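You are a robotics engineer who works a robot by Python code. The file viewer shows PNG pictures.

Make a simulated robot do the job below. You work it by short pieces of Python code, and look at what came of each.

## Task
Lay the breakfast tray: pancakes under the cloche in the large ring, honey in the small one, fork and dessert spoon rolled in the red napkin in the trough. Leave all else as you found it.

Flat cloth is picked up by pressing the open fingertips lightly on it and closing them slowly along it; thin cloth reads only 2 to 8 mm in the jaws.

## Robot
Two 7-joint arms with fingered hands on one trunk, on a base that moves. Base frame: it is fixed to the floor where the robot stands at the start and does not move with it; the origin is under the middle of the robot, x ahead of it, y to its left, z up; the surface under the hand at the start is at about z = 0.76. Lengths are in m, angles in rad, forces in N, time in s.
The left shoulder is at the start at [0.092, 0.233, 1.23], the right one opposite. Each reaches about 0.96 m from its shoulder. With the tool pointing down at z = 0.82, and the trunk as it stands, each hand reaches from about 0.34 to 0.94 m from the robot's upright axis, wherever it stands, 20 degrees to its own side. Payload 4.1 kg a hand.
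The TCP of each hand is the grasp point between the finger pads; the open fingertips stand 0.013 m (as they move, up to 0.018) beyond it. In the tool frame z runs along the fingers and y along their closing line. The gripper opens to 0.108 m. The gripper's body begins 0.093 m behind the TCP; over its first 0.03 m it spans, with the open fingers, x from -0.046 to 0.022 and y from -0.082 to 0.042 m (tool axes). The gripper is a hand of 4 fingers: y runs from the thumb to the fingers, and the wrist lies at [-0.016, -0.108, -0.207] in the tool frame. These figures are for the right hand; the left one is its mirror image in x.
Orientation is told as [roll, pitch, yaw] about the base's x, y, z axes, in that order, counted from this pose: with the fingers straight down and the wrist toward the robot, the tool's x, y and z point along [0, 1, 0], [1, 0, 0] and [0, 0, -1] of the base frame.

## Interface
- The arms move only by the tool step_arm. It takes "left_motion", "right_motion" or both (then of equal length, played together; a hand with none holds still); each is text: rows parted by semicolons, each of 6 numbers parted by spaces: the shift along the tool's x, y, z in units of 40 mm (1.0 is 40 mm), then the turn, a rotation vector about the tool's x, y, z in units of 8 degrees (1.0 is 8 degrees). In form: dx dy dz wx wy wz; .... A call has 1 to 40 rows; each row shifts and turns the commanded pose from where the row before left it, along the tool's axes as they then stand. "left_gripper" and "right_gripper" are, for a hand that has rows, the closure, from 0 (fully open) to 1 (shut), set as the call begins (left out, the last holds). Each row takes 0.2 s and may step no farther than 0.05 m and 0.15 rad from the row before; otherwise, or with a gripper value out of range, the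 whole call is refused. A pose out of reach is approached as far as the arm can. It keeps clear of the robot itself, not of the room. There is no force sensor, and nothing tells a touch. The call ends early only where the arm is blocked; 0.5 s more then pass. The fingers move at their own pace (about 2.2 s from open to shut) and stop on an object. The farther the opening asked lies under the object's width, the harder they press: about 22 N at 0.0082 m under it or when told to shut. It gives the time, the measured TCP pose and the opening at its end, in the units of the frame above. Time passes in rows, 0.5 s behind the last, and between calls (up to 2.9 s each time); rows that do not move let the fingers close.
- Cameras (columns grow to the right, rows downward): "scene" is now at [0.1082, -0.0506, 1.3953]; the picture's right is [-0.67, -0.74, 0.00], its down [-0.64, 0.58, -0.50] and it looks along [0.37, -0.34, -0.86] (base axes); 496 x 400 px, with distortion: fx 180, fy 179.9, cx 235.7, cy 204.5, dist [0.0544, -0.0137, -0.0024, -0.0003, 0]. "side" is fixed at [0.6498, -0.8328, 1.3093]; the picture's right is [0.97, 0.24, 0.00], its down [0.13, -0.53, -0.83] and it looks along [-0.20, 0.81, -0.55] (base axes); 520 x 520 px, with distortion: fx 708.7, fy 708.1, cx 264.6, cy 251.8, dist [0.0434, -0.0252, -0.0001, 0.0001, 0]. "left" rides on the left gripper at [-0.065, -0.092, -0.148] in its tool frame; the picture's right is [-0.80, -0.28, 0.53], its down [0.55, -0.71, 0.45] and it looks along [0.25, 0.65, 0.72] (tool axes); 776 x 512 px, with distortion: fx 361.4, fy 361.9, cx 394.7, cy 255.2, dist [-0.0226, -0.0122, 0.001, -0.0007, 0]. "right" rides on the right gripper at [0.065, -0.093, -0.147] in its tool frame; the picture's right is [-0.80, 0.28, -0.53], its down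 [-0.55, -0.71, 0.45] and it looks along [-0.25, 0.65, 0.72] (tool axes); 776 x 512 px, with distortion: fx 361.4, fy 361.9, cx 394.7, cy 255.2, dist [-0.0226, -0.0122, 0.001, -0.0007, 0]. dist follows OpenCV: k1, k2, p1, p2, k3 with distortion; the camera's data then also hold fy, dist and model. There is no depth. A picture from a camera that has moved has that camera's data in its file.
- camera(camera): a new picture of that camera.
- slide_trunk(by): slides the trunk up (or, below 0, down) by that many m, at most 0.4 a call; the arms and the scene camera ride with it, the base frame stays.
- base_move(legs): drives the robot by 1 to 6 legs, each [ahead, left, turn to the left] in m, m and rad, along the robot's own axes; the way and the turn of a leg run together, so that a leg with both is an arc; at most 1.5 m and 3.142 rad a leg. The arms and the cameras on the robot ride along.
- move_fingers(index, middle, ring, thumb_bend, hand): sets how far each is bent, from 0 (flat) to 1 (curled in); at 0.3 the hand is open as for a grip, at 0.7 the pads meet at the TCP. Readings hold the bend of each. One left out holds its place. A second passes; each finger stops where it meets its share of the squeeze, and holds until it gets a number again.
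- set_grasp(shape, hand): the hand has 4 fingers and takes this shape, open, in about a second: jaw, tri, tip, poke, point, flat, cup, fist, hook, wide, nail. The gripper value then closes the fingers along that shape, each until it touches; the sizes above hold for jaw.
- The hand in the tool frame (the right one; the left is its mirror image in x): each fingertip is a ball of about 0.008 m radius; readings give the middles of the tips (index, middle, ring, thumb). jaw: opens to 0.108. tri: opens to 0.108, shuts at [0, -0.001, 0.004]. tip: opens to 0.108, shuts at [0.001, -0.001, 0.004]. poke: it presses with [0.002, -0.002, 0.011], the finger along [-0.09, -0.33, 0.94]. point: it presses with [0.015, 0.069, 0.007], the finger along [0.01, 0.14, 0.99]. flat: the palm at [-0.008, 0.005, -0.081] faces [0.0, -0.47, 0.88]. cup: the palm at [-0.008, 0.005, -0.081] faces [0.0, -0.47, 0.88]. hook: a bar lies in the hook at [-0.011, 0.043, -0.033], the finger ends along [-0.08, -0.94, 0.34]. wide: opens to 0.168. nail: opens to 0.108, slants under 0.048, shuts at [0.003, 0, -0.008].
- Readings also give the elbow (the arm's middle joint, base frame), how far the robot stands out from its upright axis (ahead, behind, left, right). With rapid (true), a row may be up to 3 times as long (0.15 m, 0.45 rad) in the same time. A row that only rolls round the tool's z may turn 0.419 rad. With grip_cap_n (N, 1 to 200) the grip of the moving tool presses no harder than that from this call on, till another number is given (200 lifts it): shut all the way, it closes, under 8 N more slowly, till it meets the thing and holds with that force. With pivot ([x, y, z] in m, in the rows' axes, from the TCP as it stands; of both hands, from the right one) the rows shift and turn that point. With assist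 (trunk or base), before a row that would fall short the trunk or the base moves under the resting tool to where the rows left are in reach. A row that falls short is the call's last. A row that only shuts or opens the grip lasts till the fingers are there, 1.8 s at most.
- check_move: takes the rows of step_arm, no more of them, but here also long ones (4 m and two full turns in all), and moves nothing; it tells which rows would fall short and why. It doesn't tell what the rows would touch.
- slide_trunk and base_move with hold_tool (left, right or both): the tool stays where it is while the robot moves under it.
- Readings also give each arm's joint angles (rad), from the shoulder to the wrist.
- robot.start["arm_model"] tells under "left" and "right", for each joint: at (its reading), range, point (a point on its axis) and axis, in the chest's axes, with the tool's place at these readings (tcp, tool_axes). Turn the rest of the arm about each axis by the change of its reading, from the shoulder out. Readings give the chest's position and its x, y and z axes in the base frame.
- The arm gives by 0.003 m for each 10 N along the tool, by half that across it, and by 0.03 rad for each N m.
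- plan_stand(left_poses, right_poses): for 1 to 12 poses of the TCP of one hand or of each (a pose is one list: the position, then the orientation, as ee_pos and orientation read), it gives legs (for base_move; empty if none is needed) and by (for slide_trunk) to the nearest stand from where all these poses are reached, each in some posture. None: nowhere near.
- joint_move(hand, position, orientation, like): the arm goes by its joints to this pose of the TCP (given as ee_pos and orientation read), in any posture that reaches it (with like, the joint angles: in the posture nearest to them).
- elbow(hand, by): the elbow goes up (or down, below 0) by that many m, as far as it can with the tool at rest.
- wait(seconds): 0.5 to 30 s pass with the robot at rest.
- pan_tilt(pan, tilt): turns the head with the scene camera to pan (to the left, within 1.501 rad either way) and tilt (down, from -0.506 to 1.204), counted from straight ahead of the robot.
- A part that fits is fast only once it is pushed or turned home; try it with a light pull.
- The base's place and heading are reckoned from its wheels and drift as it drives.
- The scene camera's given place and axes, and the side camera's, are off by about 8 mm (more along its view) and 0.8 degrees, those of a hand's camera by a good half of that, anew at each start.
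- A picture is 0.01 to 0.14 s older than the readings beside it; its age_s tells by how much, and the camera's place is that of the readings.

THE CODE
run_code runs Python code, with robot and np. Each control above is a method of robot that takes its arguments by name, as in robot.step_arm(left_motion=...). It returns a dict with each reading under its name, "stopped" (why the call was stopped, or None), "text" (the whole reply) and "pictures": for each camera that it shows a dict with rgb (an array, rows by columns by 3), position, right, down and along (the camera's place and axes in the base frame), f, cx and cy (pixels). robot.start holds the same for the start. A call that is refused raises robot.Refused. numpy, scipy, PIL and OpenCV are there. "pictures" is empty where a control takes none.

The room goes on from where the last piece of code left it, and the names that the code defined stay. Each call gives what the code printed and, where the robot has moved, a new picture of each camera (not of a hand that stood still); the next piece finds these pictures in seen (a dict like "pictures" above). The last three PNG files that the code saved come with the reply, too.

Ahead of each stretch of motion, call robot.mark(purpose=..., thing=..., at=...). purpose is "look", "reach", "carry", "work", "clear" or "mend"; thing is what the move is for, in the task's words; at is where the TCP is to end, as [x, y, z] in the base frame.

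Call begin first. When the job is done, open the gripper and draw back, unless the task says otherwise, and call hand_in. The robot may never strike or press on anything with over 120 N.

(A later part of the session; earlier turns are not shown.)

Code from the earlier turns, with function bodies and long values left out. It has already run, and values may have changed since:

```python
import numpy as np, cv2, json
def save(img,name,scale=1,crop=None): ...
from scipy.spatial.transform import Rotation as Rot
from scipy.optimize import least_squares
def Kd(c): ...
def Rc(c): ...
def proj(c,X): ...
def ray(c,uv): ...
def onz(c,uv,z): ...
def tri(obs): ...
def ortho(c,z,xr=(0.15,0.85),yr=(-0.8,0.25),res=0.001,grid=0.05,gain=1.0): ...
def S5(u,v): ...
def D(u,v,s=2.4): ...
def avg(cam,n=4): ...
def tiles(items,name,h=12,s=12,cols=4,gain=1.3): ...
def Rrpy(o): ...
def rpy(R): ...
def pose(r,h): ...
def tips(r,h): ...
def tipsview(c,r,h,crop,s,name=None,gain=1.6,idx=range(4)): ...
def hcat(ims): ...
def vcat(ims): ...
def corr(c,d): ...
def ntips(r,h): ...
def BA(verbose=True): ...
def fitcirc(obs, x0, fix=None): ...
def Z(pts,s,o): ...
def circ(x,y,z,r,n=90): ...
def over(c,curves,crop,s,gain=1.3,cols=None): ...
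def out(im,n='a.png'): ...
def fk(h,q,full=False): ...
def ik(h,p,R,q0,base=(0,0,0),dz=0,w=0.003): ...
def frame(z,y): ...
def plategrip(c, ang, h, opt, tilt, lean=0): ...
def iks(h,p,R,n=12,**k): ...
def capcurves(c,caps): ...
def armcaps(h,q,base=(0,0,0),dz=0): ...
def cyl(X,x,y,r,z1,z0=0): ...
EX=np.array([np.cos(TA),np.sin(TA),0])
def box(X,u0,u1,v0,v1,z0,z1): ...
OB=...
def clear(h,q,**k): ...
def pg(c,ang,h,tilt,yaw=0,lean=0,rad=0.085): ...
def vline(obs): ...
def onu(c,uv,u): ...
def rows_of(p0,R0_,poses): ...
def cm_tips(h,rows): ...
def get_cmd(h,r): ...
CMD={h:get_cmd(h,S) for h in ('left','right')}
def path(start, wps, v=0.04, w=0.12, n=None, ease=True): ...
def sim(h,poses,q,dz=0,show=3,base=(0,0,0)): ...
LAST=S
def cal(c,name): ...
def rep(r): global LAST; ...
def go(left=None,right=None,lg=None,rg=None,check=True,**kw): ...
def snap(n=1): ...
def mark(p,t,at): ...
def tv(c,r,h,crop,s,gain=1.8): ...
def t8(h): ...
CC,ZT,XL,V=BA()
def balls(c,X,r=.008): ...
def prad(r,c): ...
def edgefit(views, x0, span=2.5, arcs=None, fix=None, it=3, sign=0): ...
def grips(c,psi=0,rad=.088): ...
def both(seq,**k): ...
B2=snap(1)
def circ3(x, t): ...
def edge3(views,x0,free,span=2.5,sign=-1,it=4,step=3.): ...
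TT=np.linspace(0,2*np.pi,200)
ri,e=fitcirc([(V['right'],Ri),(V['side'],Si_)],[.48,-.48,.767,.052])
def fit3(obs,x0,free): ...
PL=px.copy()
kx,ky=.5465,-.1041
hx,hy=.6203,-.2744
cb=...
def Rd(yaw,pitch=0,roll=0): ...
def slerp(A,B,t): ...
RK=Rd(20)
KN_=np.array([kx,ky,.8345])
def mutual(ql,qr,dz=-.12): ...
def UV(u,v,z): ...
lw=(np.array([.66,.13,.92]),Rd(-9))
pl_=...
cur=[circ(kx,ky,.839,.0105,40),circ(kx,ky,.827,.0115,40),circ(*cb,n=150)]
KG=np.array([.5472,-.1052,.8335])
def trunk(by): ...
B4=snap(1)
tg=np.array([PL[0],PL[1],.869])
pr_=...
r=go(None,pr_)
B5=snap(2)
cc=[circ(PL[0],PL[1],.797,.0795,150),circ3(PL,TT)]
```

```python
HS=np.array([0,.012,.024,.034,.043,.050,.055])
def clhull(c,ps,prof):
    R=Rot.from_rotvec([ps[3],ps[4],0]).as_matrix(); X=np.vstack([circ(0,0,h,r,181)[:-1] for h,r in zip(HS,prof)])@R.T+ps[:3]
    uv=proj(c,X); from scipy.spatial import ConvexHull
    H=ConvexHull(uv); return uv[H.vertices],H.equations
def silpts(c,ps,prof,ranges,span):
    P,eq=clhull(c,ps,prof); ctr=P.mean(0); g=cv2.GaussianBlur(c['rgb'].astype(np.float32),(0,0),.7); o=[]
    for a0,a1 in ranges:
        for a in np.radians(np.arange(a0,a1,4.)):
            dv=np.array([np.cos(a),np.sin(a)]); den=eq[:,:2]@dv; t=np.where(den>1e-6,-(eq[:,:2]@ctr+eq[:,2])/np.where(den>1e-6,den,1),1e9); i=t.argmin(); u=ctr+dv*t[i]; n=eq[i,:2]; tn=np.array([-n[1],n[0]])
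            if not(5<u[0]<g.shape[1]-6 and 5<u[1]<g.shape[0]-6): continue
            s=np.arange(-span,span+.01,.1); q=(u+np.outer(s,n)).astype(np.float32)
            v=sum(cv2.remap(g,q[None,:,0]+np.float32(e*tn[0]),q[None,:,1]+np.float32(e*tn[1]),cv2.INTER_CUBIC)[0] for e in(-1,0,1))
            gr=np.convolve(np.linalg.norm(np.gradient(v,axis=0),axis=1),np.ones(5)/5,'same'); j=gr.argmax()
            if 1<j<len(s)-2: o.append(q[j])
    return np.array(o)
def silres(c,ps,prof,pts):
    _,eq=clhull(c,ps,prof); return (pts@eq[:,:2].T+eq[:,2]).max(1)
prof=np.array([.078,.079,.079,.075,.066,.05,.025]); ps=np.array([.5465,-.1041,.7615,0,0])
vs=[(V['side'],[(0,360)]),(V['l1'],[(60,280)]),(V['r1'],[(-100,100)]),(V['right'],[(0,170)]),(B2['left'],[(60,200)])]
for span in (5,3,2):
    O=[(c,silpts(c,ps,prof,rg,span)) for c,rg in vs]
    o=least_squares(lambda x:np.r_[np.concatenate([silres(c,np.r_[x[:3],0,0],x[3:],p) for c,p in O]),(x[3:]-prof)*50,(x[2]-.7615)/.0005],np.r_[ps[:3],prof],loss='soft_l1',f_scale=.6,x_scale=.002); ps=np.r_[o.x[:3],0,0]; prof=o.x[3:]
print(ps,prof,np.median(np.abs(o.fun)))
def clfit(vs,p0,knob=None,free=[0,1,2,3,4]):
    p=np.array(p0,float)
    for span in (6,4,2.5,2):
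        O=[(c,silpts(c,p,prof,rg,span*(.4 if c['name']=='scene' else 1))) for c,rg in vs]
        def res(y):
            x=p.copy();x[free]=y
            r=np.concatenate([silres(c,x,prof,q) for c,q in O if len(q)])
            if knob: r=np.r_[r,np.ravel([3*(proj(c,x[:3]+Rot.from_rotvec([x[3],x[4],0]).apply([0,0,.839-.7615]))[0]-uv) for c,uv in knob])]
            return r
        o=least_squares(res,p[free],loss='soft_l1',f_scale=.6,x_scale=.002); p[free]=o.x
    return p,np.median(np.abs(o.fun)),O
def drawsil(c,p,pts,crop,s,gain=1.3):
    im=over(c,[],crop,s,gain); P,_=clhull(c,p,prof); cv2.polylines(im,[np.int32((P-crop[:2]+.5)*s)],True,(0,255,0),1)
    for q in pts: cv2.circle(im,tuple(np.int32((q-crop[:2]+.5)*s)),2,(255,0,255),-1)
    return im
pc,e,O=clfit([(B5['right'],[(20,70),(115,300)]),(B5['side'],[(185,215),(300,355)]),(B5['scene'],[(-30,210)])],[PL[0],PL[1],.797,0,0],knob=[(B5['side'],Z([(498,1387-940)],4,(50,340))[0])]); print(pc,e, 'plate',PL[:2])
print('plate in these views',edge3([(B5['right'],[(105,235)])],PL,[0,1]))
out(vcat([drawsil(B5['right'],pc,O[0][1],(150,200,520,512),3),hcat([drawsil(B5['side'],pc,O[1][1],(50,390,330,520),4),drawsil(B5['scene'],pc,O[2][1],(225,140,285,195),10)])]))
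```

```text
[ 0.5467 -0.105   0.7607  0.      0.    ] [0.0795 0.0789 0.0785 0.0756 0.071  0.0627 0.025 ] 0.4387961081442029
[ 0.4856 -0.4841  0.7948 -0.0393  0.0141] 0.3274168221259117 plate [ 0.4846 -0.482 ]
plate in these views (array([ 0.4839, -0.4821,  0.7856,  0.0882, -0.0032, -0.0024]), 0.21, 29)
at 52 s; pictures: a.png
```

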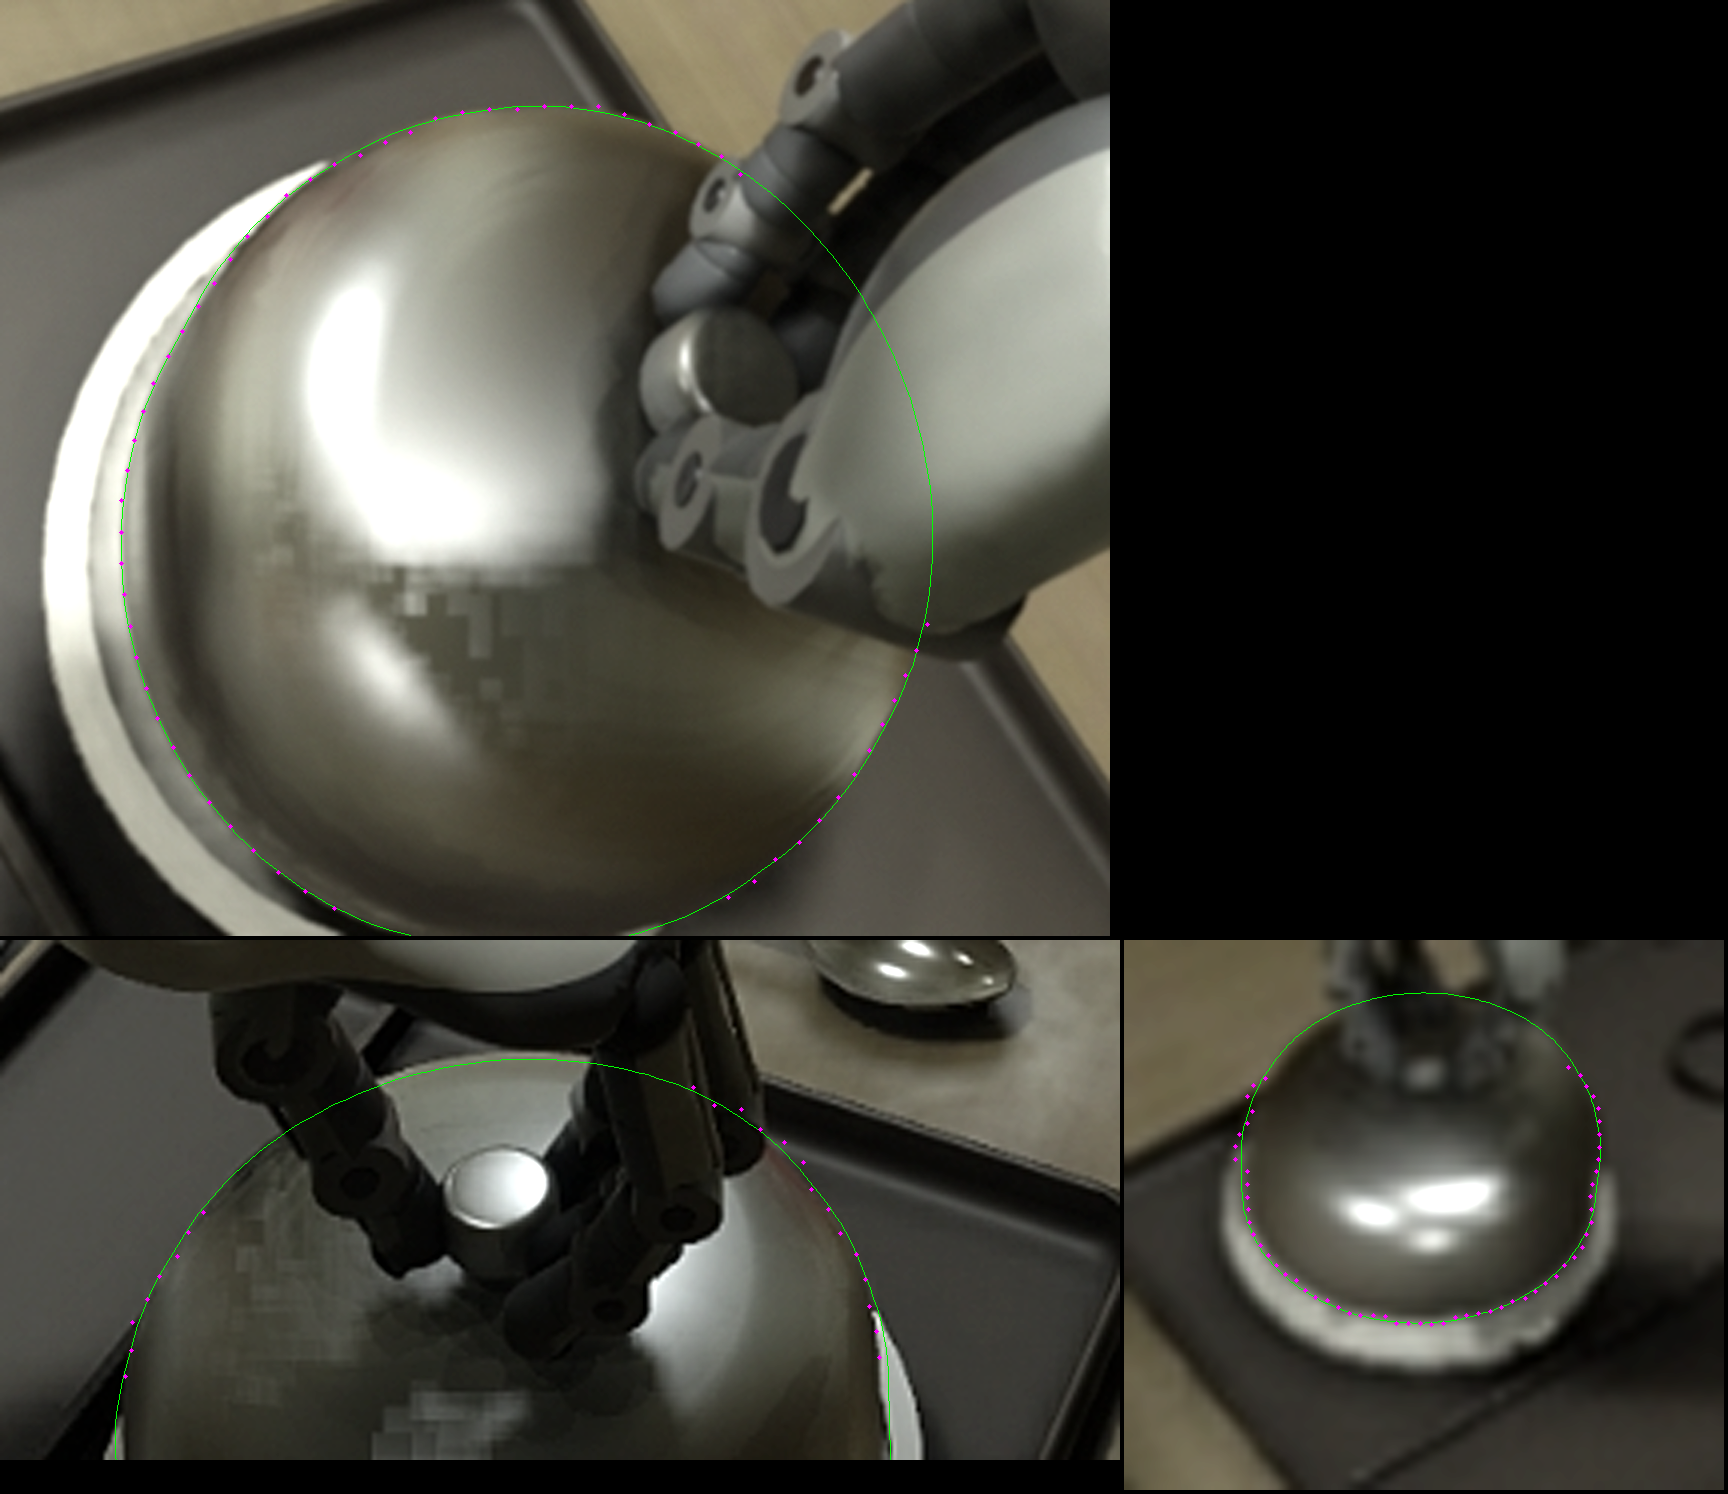

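```python
R2=Rot.from_rotvec([.022,-.005,0]).as_matrix()@RK; p2=tg+[-.0014,.0005,0]
r=go(None,[(p2+[0,0,-.003],R2),(p2+[0,0,-.008],R2),(p2+[0,0,-.012],R2),(p2+[0,0,-.015],R2)])
mark('clear','cloche',p2+[0,0,.02])
r=go(None,[CMD['right']]*3+[(p2+[0,0,-.007],R2),(p2+[0,0,.008],R2),(p2+[0,0,.02],R2)],rg=.42)
B5=snap(2)
pc,e,O=clfit([(B5['right'],[(20,70),(115,300)]),(B5['side'],[(185,215),(300,355)]),(B5['scene'],[(-30,210)])],[PL[0],PL[1],.781,0,0],free=[0,1,2]); print(pc,e)
out(vcat([over(B5['right'],[circ(*pc[:3],.079,150)],(150,200,520,512),3,1.2),hcat([over(B5['side'],[],(50,390,330,520),4),over(B5['scene'],[],(225,140,285,195),10)])]))
```

```text
t 53.2 stopped None chest [0.0039, -0.0014, 1.2206]
left [0.6604 0.1278 1.0496] err [-0.8  0.8  0.6] rot [ 0.001  0.    -0.004] w 0.0185 bend [0.64, 0.64, 0.64, 0.63] q [ 2.09  0.9  -2.18  1.7  -1.66  0.6  -1.99] 0.231 palm-kettle
right [ 0.4859 -0.482   0.8548] err [ 2.7 -0.5  0.8] rot [-0.002 -0.    -0.003] w 0.0133 bend [0.65, 0.67, 0.7, 0.62] q [-0.04  1.61 -0.56  2.1   0.94 -0.42  0.51] 0.119 palm-tray
t 56.3 stopped None chest [0.0038, -0.0011, 1.2205]
left [0.6604 0.128  1.0496] err [-0.8  1.   0.6] rot [ 0.001  0.    -0.004] w 0.0185 bend [0.64, 0.64, 0.64, 0.63] q [ 2.09  0.9  -2.18  1.7  -1.66  0.6  -1.99] 0.231 palm-kettle
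right [ 0.4843 -0.4832  0.887 ] err [ 1.1 -1.7 -2. ] rot [-0.002  0.002 -0.002] w 0.062 bend [0.47, 0.47, 0.47, 0.48] q [-0.04  1.71 -0.54  2.14  1.   -0.39  0.53] 0.152 palm-tray
[ 0.4824 -0.4817  0.7817  0.      0.    ] 0.5678175891632407
at 56 s; pictures: scene, right, side, a.png
```

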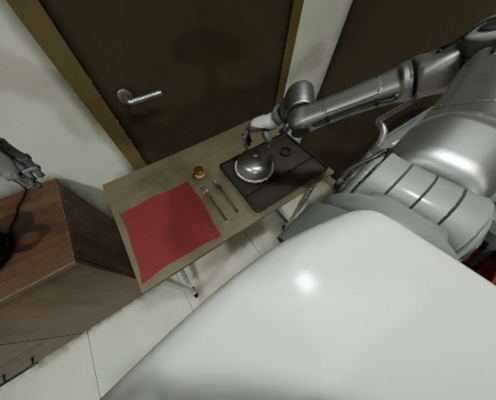

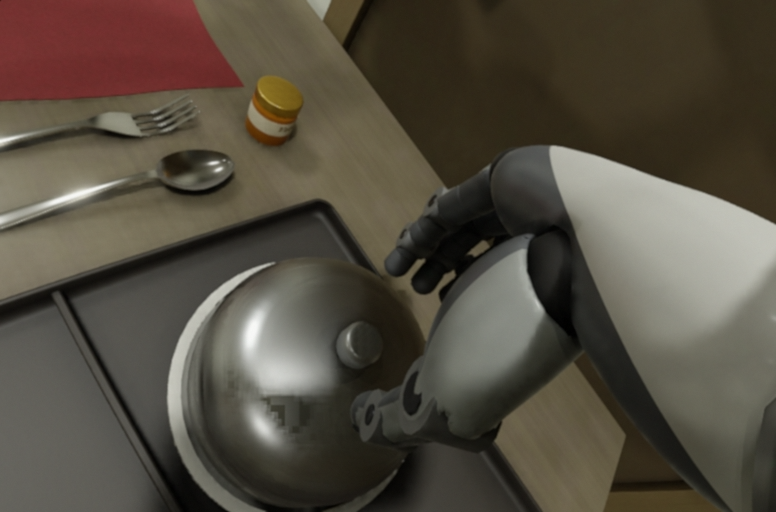

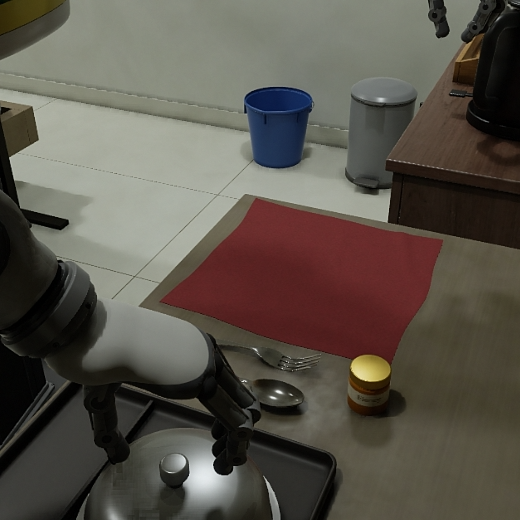

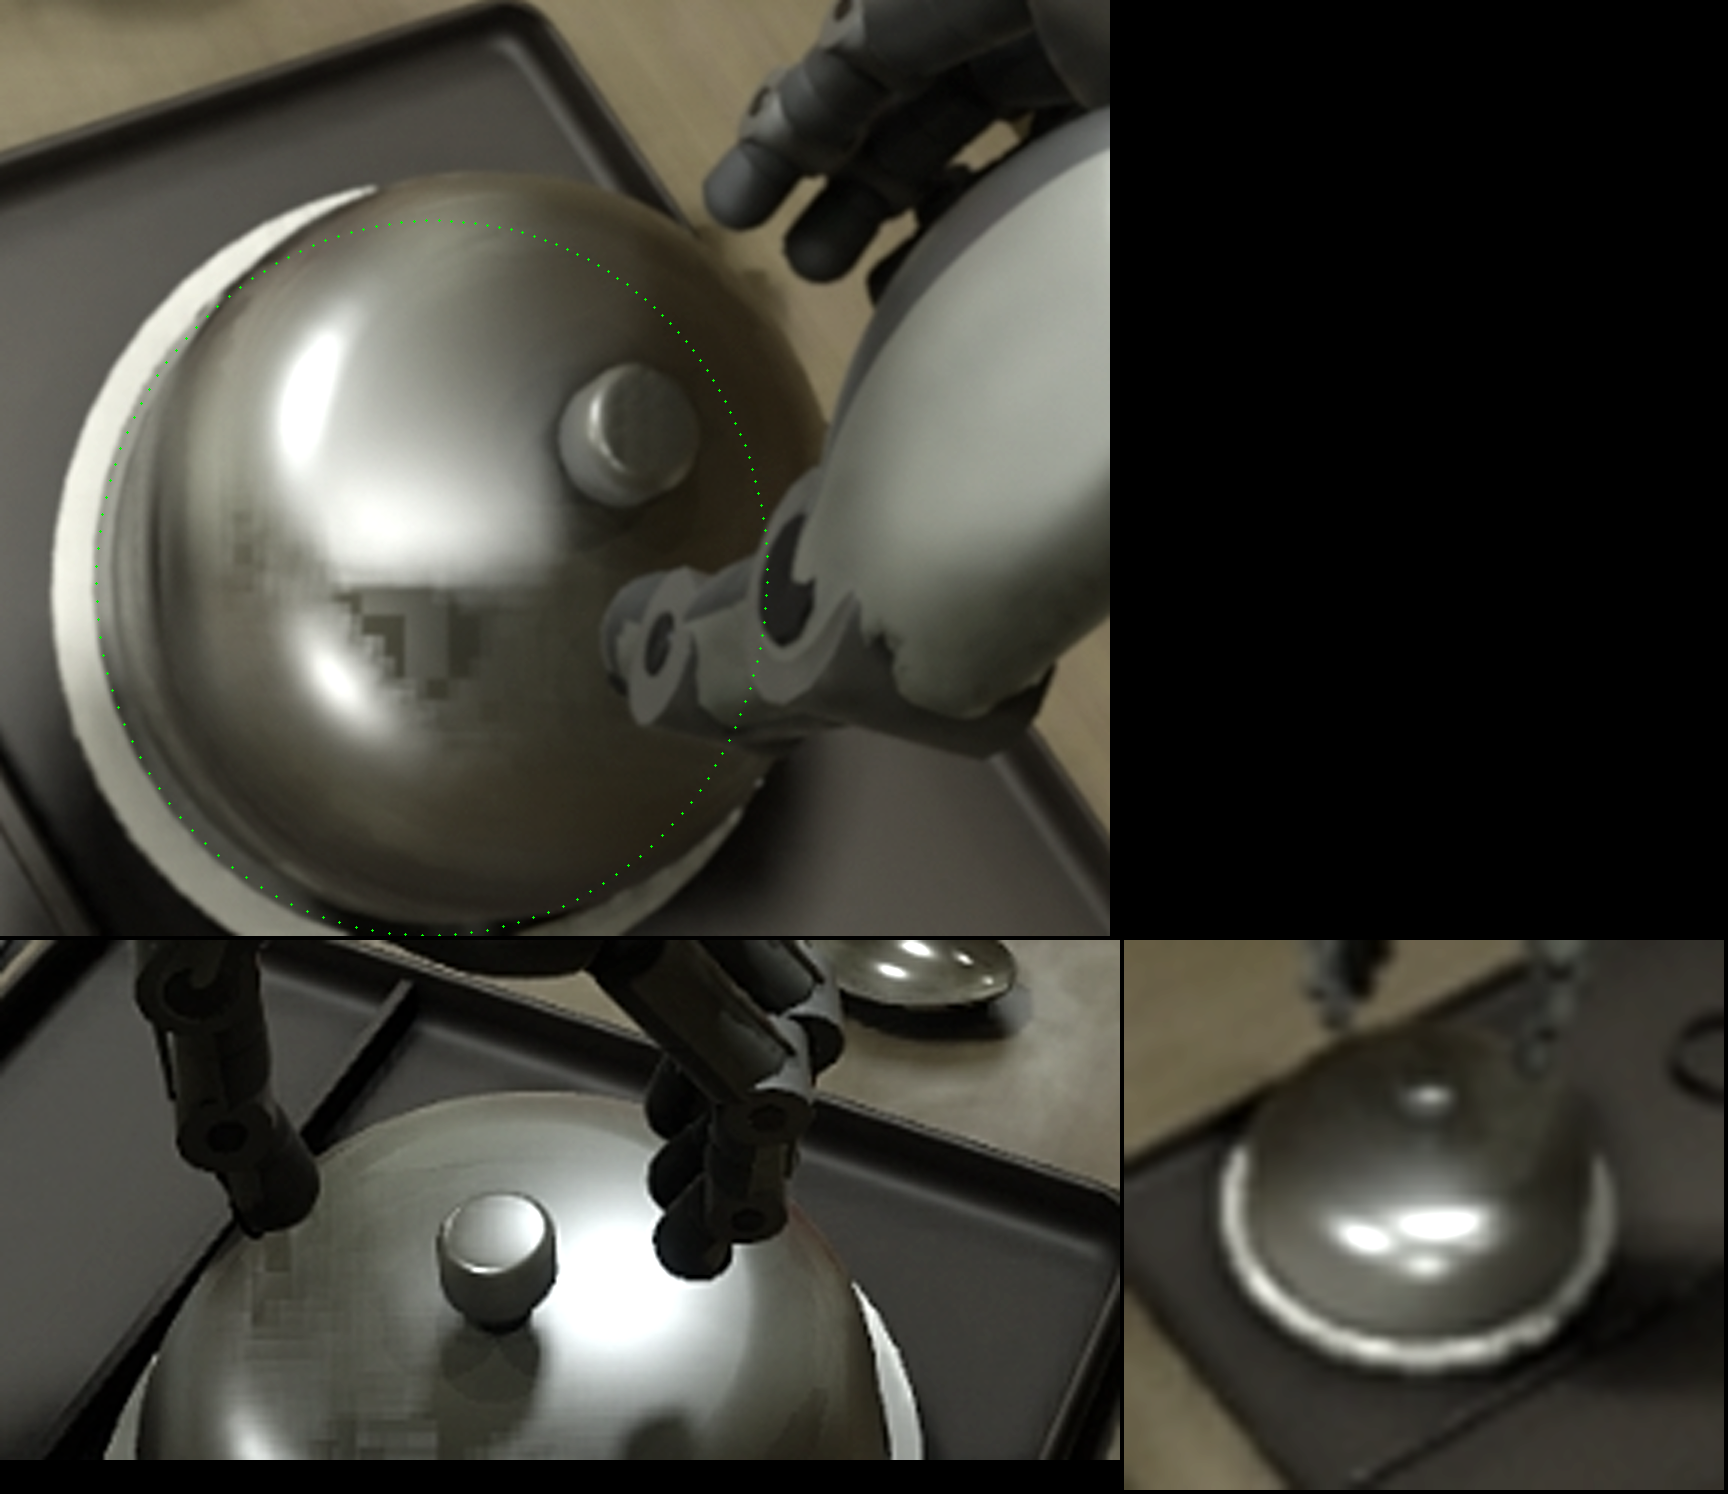

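```python
OB['cloche']=lambda X:np.minimum(cyl(X,.484,-.482,.085,.838),cyl(X,.484,-.482,.012,.861))
Vr=V['right']; Vl=V['l1']
it_r=Z([(405,115),(470,200),(520,310),(537,410),(520,510),(480,557),(430,568)],10,(495,375))
ib_r=Z([(345,152),(405,235),(440,330),(450,430),(438,505)],10,(495,375))
ot_r=Z([(190,262),(215,370),(265,480),(330,560),(390,600)],10,(495,375))
ob_r=Z([(108,315),(140,430),(200,540),(265,605),(340,625)],10,(495,375))
it_l=Z(np.array([(1080,103),(1097,120),(1040,185),(900,277),(790,330),(758,315),(810,240),(950,150)])-[654,0],14,(598,48))
ob_l=Z(np.array([(790,430),(900,400),(1050,310),(1160,215)])-[654,0],14,(598,48))
def rres(x):
    r=[]
    for c,uv,z,rad in ((Vr,it_r,x[2],x[3]),(Vr,ib_r,x[5],x[3]),(Vr,ot_r,x[2],x[4]),(Vr,ob_r,x[5],x[4]),(Vl,it_l,x[2],x[3]),(Vl,ob_l,x[5],x[4])):
        Cc=proj(c,circ(x[0],x[1],z,rad,2000)); r+=list(np.min(np.linalg.norm(uv[:,None]-Cc[None],axis=2),1))
    return np.r_[r,(x[5]-.7642)/.0005]
o=least_squares(rres,[.456,-.665,.775,.0235,.027,.764],x_scale=.002,diff_step=1e-3); SR=o.x; print(SR,np.mean(o.fun),SR[:2]@EX[:2],ri[:2]@EX[:2])
hc=[circ(hx,hy,.8089,.021,50),circ(hx,hy,.761,.0215,50)]
out(hcat([over(B5['right'],hc,(235,65,315,155),7,1.3),over(B4['right'],hc,(410,425,495,505),7,1.3),over(B5['scene'],[circ(SR[0],SR[1],SR[2],SR[3],40)],(273,140,297,164),24,2.5)]))
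for yaw2 in (20,40):
    RH=Rd(yaw2+10); RH2=Rd(yaw2)
    ps_=path(CMD['right'],[(np.array([hx,hy,.85]),RH),(np.array([hx,hy,.79]),RH),(np.array([.61,-.33,.89]),RH),(np.array([.53,-.58,.90]),RH2),(np.array([SR[0],SR[1],.80]),RH2)])
    print(yaw2,robot.check_move(right_motion=rows_of(*CMD['right'],ps_))['text'].split('\n')[0]); sim('right',ps_,LAST['right_joint angles'],dz=.01,show=4)
```

```text
[ 0.4557 -0.6647  0.7767  0.0232  0.0266  0.7648] 0.546317179811809 0.5550776690621362 0.5538982824164811
20 every row is in reach
0 0.000 [ 0.05  1.63 -0.56  2.15  1.   -0.5   0.52] [ 0.1  -0.62  1.23] 0.069 palm-cloche
4 0.000 [ 0.48  1.19 -0.75  2.08  0.86 -0.91  0.55] [ 0.22 -0.58  1.1 ] 0.11 palm-honey
8 0.000 [ 0.55  1.03 -0.84  1.94  0.81 -0.9   0.46] [ 0.26 -0.54  1.06] 0.061 palm-honey
12 0.000 [ 0.56  1.17 -0.79  2.    0.96 -0.89  0.42] [ 0.24 -0.57  1.1 ] 0.11 palm-honey
16 0.000 [ 0.43  1.41 -0.7   1.98  1.17 -0.73  0.28] [ 0.18 -0.61  1.17] 0.105 palm-cloche
20 0.000 [ 0.25  1.64 -0.64  1.84  1.59 -0.53 -0.08] [ 0.13 -0.62  1.24] 0.104 palm-cloche
24 0.000 [ 0.02  1.62 -0.52  1.65  1.97 -0.47 -0.57] [ 0.1  -0.62  1.23] 0.08 palm-cloche
26 0.000 [-0.05  1.55 -0.47  1.56  2.03 -0.49 -0.73] [ 0.09 -0.62  1.2 ] 0.06 palm-tray
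40 every row is in reach
0 0.000 [ 0.06  1.63 -0.57  2.15  1.03 -0.49  0.48] [ 0.1  -0.62  1.23] 0.069 palm-cloche
4 0.000 [ 0.53  1.23 -0.78  2.04  1.07 -0.83  0.26] [ 0.22 -0.58  1.12] 0.11 palm-honey
8 0.000 [ 0.64  1.07 -0.88  1.86  1.21 -0.82 -0.07] [ 0.27 -0.54  1.09] 0.061 palm-honey
12 0.000 [ 0.65  1.2  -0.82  1.91  1.36 -0.84 -0.14] [ 0.25 -0.57  1.13] 0.11 palm-honey
16 0.000 [ 0.53  1.41 -0.71  1.86  1.63 -0.79 -0.36] [ 0.2  -0.6   1.18] 0.106 palm-cloche
20 0.000 [ 0.32  1.56 -0.56  1.67  1.99 -0.79 -0.74] [ 0.14 -0.62  1.22] 0.104 palm-cloche
24 0.000 [ 0.12  1.53 -0.47  1.45  2.18 -0.82 -1.1 ] [ 0.12 -0.62  1.2 ] 0.077 palm-cloche
26 0.000 [ 0.07  1.47 -0.45  1.36  2.21 -0.84 -1.22] [ 0.11 -0.62  1.17] 0.06 palm-tray
at 56 s; pictures: scene, side, a.png
```

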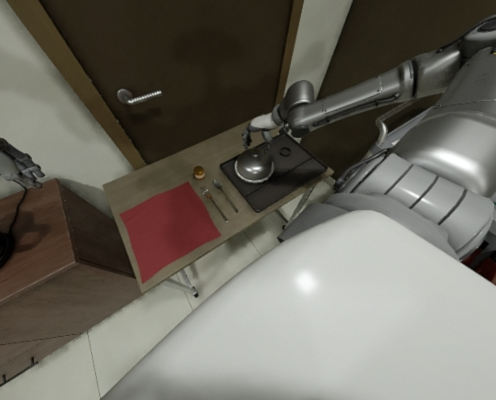

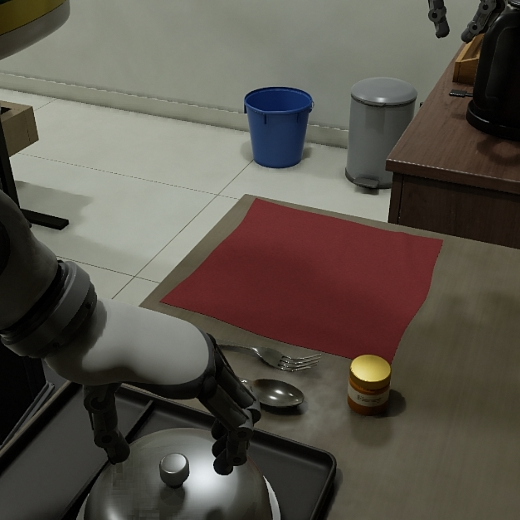

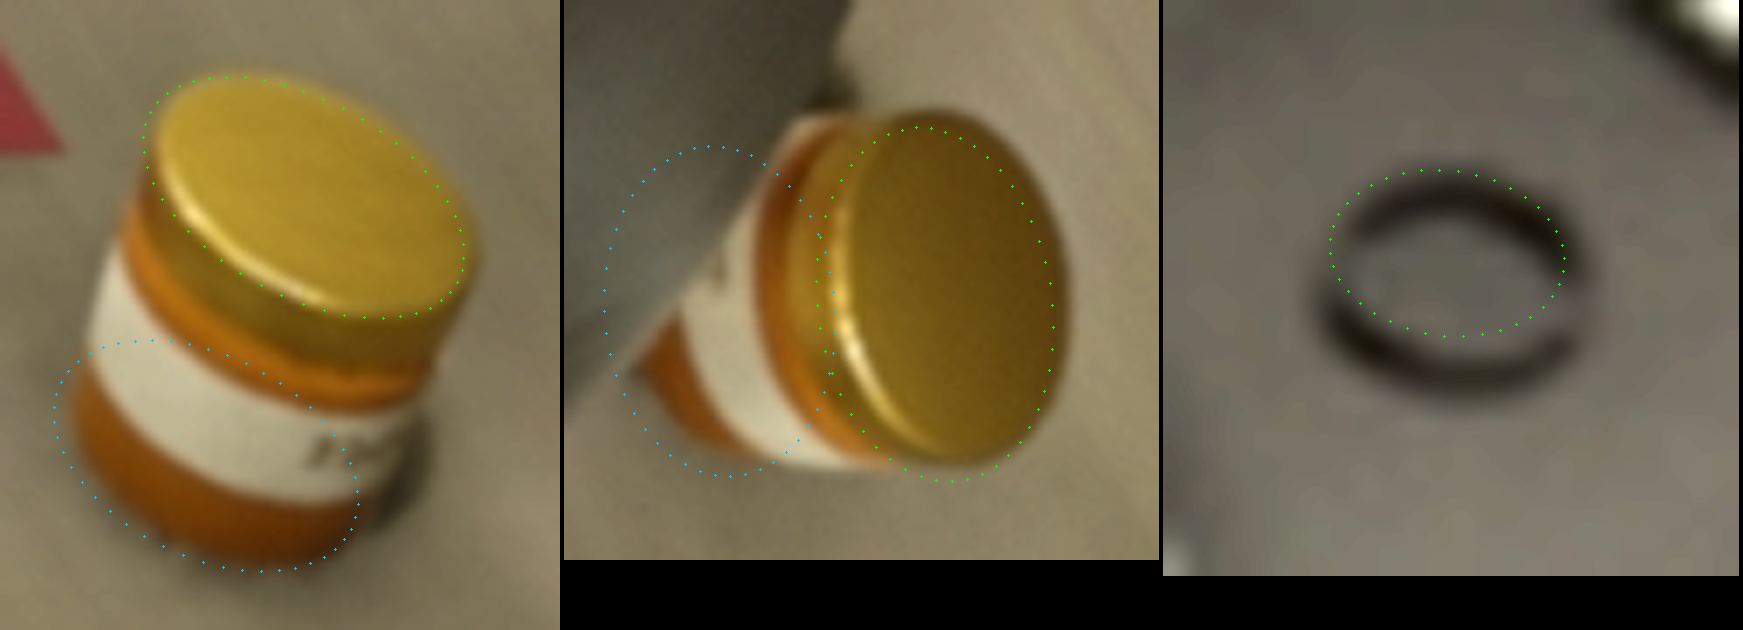

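```python
RH=Rd(35); HG=np.array([.6213,-.2745,.7925])
mark('reach','honey',HG)
r=go(None,path(CMD['right'],[(np.array([.55,-.375,.885]),slerp(CMD['right'][1],RH,.5)),(HG+[-.003,-.005,.05],RH),(HG+[0,0,.02],RH),(HG,RH)],v=.04))
r=go(None,[CMD['right']],rg=1.0); print(r['right_fingertips'])
B6=snap(1)
hc=[circ(HG[0],HG[1],.8089,.021,50),circ(HG[0],HG[1],.761,.0215,50)]
out(hcat([over(B6['right'],hc,(290,230,470,420),5,1.5),over(B6['side'],hc,(310,310,430,430),7,1.5)]))
```

```text
t 58.7 stopped None chest [0.0055, -0.0009, 1.2203]
left [0.6605 0.1279 1.0497] err [-0.7  0.9  0.7] rot [ 0.001  0.    -0.004] w 0.0185 bend [0.64, 0.64, 0.64, 0.63] q [ 2.09  0.9  -2.18  1.7  -1.66  0.6  -1.98] 0.231 palm-kettle
right [ 0.622  -0.272   0.7918] err [ 0.7  2.5 -0.7] rot [ 0.001  0.001 -0.003] w 0.062 bend [0.47, 0.47, 0.47, 0.48] q [ 0.52  0.99 -0.85  1.87  0.84 -0.83  0.32] 0.027 palm-honey
t 60.4 stopped None chest [0.0055, -0.0009, 1.2203]
left [0.6605 0.128  1.0496] err [-0.7  1.   0.6] rot [ 0.001  0.    -0.004] w 0.0185 bend [0.64, 0.64, 0.64, 0.63] q [ 2.09  0.9  -2.18  1.7  -1.66  0.6  -1.98] 0.232 palm-kettle
right [ 0.6221 -0.2723  0.7922] err [ 0.8  2.2 -0.3] rot [ 0.     0.    -0.003] w 0.0374 bend [0.58, 0.59, 0.62, 0.55] q [ 0.52  0.99 -0.85  1.87  0.84 -0.83  0.32] 0.029 palm-honey
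[[0.008, 0.0228, 0.0037], [-0.0102, 0.0228, 0.0037], [-0.0276, 0.018, 0.0006], [-0.003, -0.0307, 0.0025]]
at 60 s; pictures: scene, right, side, a.png
```

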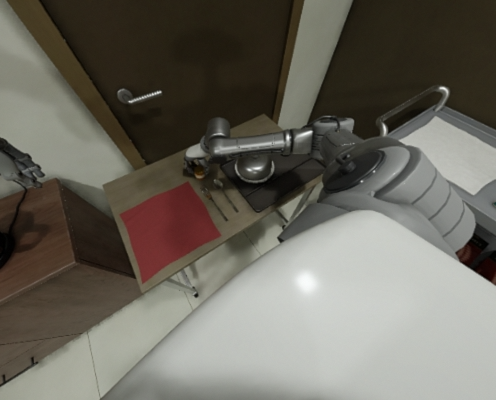

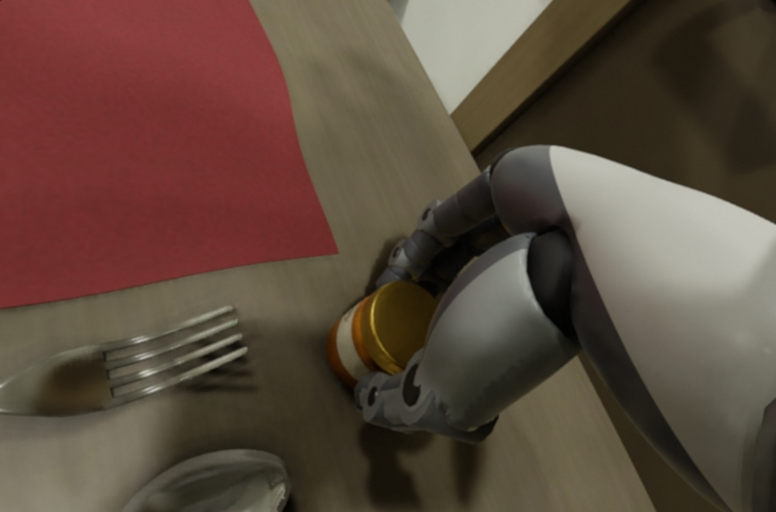

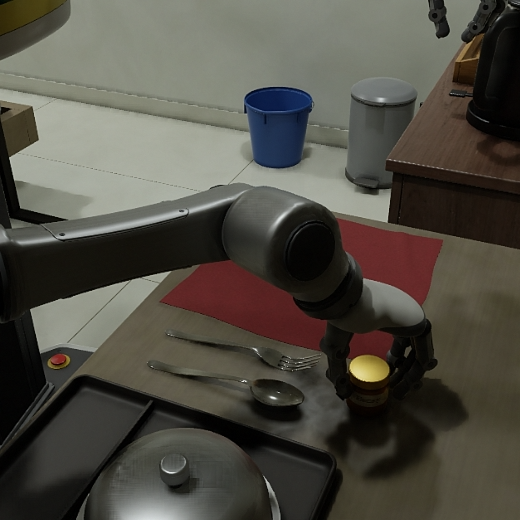

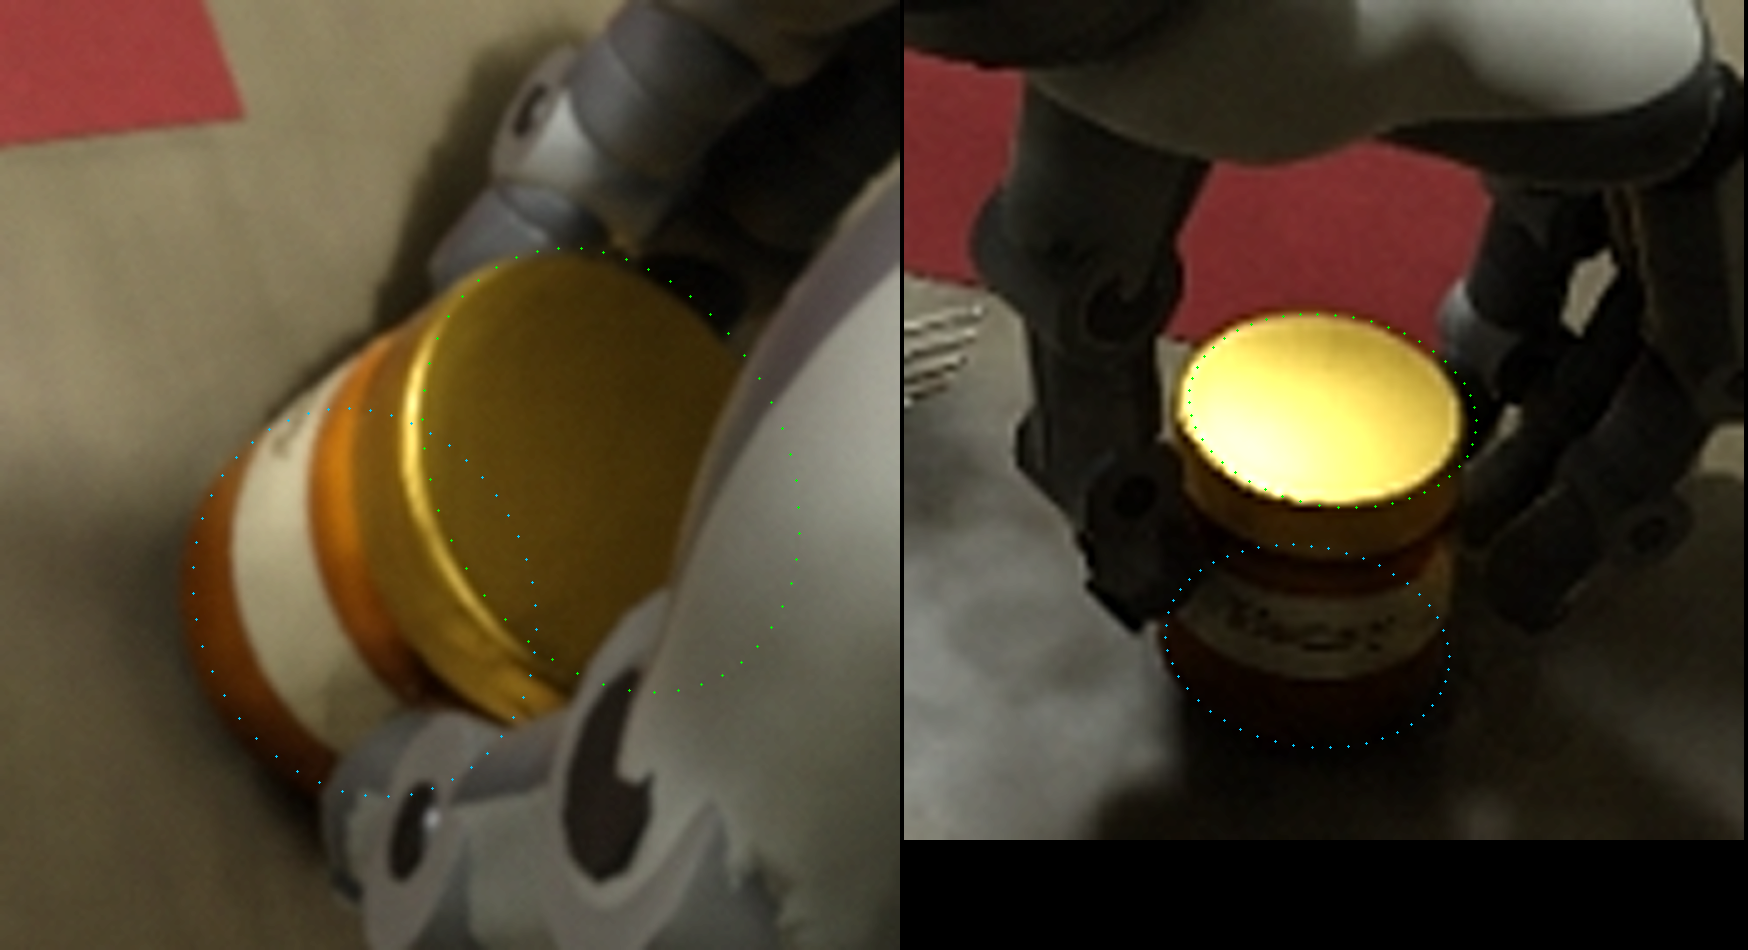

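```python
off=np.array([-.0013,.0005,0])
HP=np.array([SR[0],SR[1],.8165])-off
mark('carry','honey',HP-[0,0,.02])
ps_=path(CMD['right'],[(np.array([.618,-.29,.835]),RH),(np.array([.595,-.46,.875]),RH),(np.array([.50,-.635,.86]),RH),(HP+[0,0,.015],RH),(HP,RH)],v=.04)
r=go(None,ps_); print(r['right_fingertips'])
B7=snap(2)
J=HP+off
hc=[circ(J[0],J[1],J[2]+.0164,.021,70),circ(J[0],J[1],J[2]-.030,.0212,70),circ(SR[0],SR[1],SR[2],SR[3],70),circ(SR[0],SR[1],SR[2],SR[4],70),circ(SR[0],SR[1],SR[5],SR[4],70)]
out(hcat([over(B7['right'],hc,(280,260,450,430),6,1.7),over(B7['scene'],hc,(270,130,305,168),22,2)]))
```

```text
t 64.4 stopped None chest [0.0039, -0.0021, 1.2192]
left [0.6605 0.1277 1.0496] err [-0.7  0.7  0.6] rot [ 0.001  0.    -0.004] w 0.0185 bend [0.64, 0.64, 0.64, 0.63] q [ 2.09  0.91 -2.18  1.7  -1.65  0.6  -1.99] 0.23 palm-kettle
right [ 0.4564 -0.6672  0.8167] err [-0.6 -2.   0.2] rot [ 0.     0.    -0.003] w 0.031 bend [0.59, 0.59, 0.64, 0.55] q [ 0.    1.54 -0.42  1.45  2.23 -0.74 -1.12] 0.083 palm-tray
[[0.0091, 0.0216, 0.0036], [-0.0102, 0.0228, 0.0037], [-0.0266, 0.016, -0.0003], [-0.0023, -0.0282, 0.0033]]
at 64 s; pictures: scene, right, side, a.png
```

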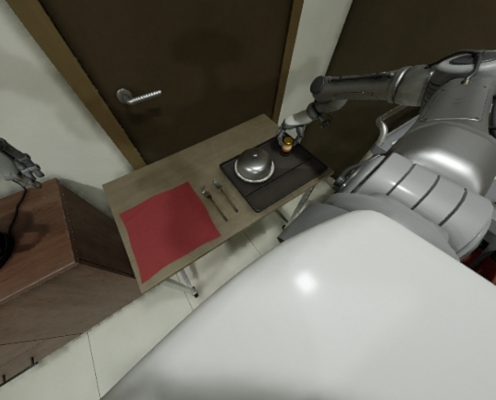

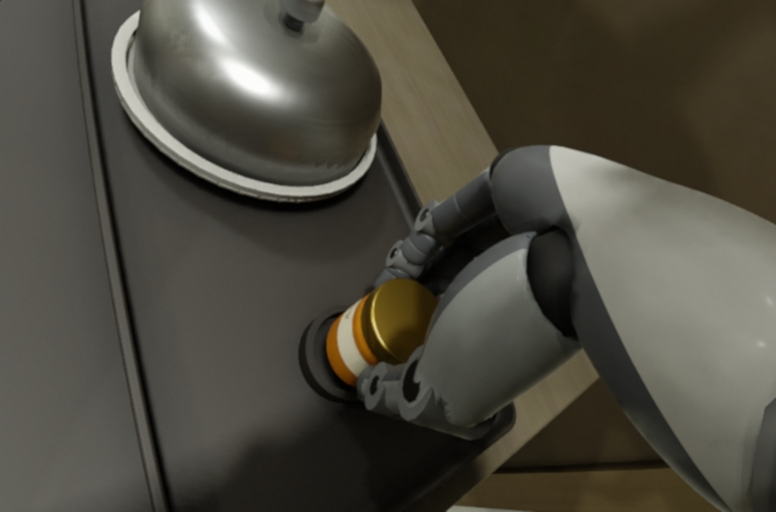

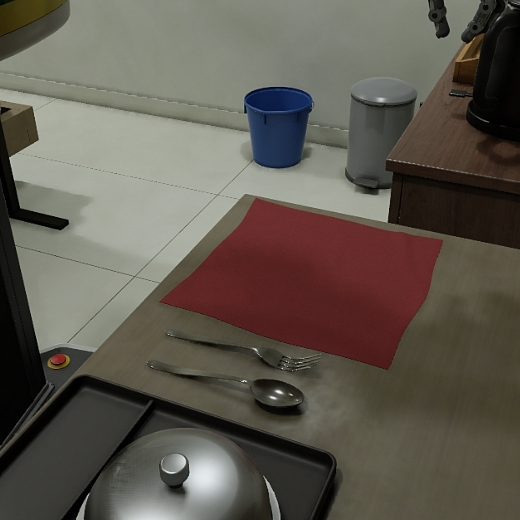

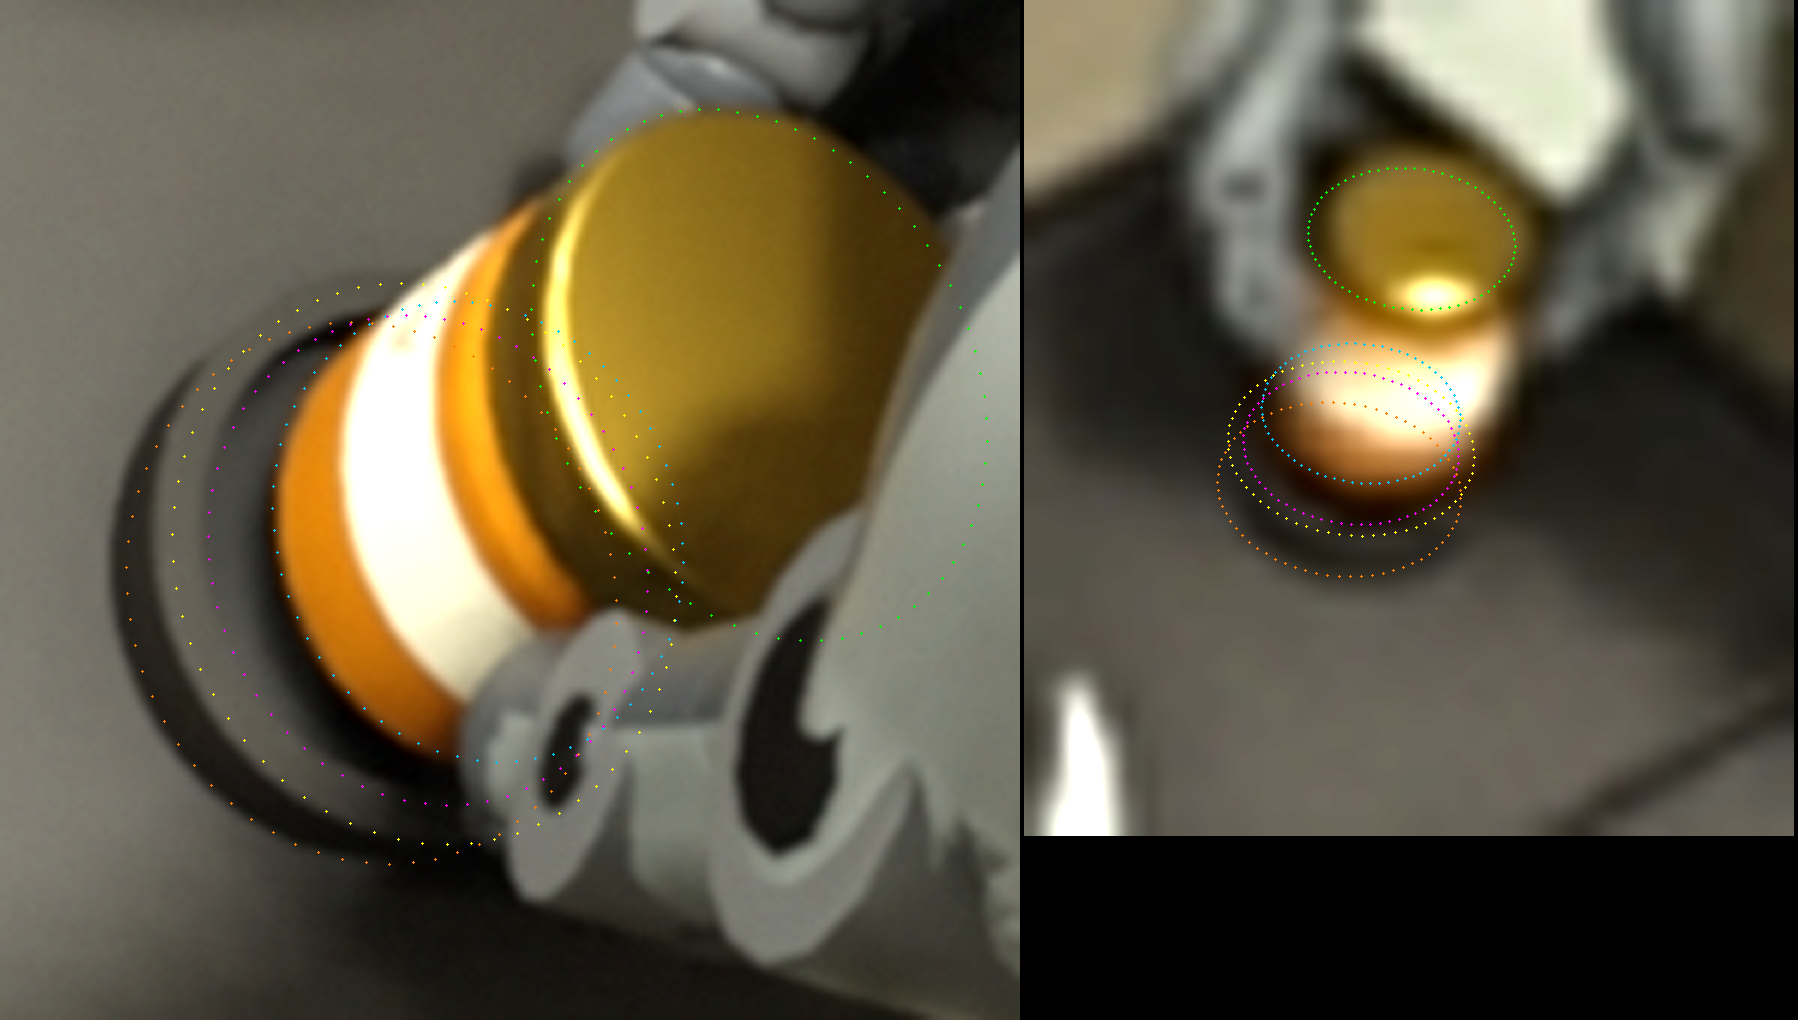

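```python
p2=HP+[-.0006,.001,0]
r=go(None,[(p2+[0,0,z],RH) for z in (-.003,-.008,-.013,-.017,-.0195)])
mark('clear','honey',p2+[0,0,.035])
r=go(None,[CMD['right']]*2+[(p2+[0,0,z],RH) for z in (-.015,-.002,.018,.035)],rg=.42)
B7=snap(2)
hc=[circ(SR[0],SR[1],.7645+.049,.021,70),circ(SR[0],SR[1],SR[5],.028,70)]
out(hcat([over(B7['right'],hc,(250,280,420,450),6,1.7),over(B7['scene'],hc,(270,130,305,168),22,2)]))
```

```text
t 65.9 stopped None chest [0.0037, -0.0019, 1.2193]
left [0.6604 0.1279 1.0497] err [-0.8  0.9  0.7] rot [ 0.001  0.    -0.004] w 0.0185 bend [0.64, 0.64, 0.64, 0.63] q [ 2.09  0.91 -2.18  1.7  -1.65  0.6  -1.99] 0.23 palm-kettle
right [ 0.4568 -0.6636  0.7975] err [0.4 0.6 0.5] rot [ 0.     0.    -0.003] w 0.0311 bend [0.59, 0.59, 0.64, 0.55] q [ 0.02  1.5  -0.44  1.42  2.2  -0.74 -1.12] 0.063 palm-tray
t 68.8 stopped None chest [0.0038, -0.0018, 1.2192]
left [0.6605 0.1278 1.0496] err [-0.7  0.8  0.6] rot [ 0.001  0.002 -0.004] w 0.0185 bend [0.64, 0.64, 0.64, 0.63] q [ 2.09  0.91 -2.17  1.7  -1.65  0.6  -1.99] 0.23 palm-kettle
right [ 0.4579 -0.6661  0.8502] err [ 1.5 -1.9 -1.3] rot [ 0.     0.    -0.003] w 0.0611 bend [0.47, 0.47, 0.47, 0.49] q [-0.03  1.61 -0.37  1.49  2.26 -0.75 -1.09] 0.104 palm-cloche
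at 69 s; pictures: scene, right, side, a.png
```

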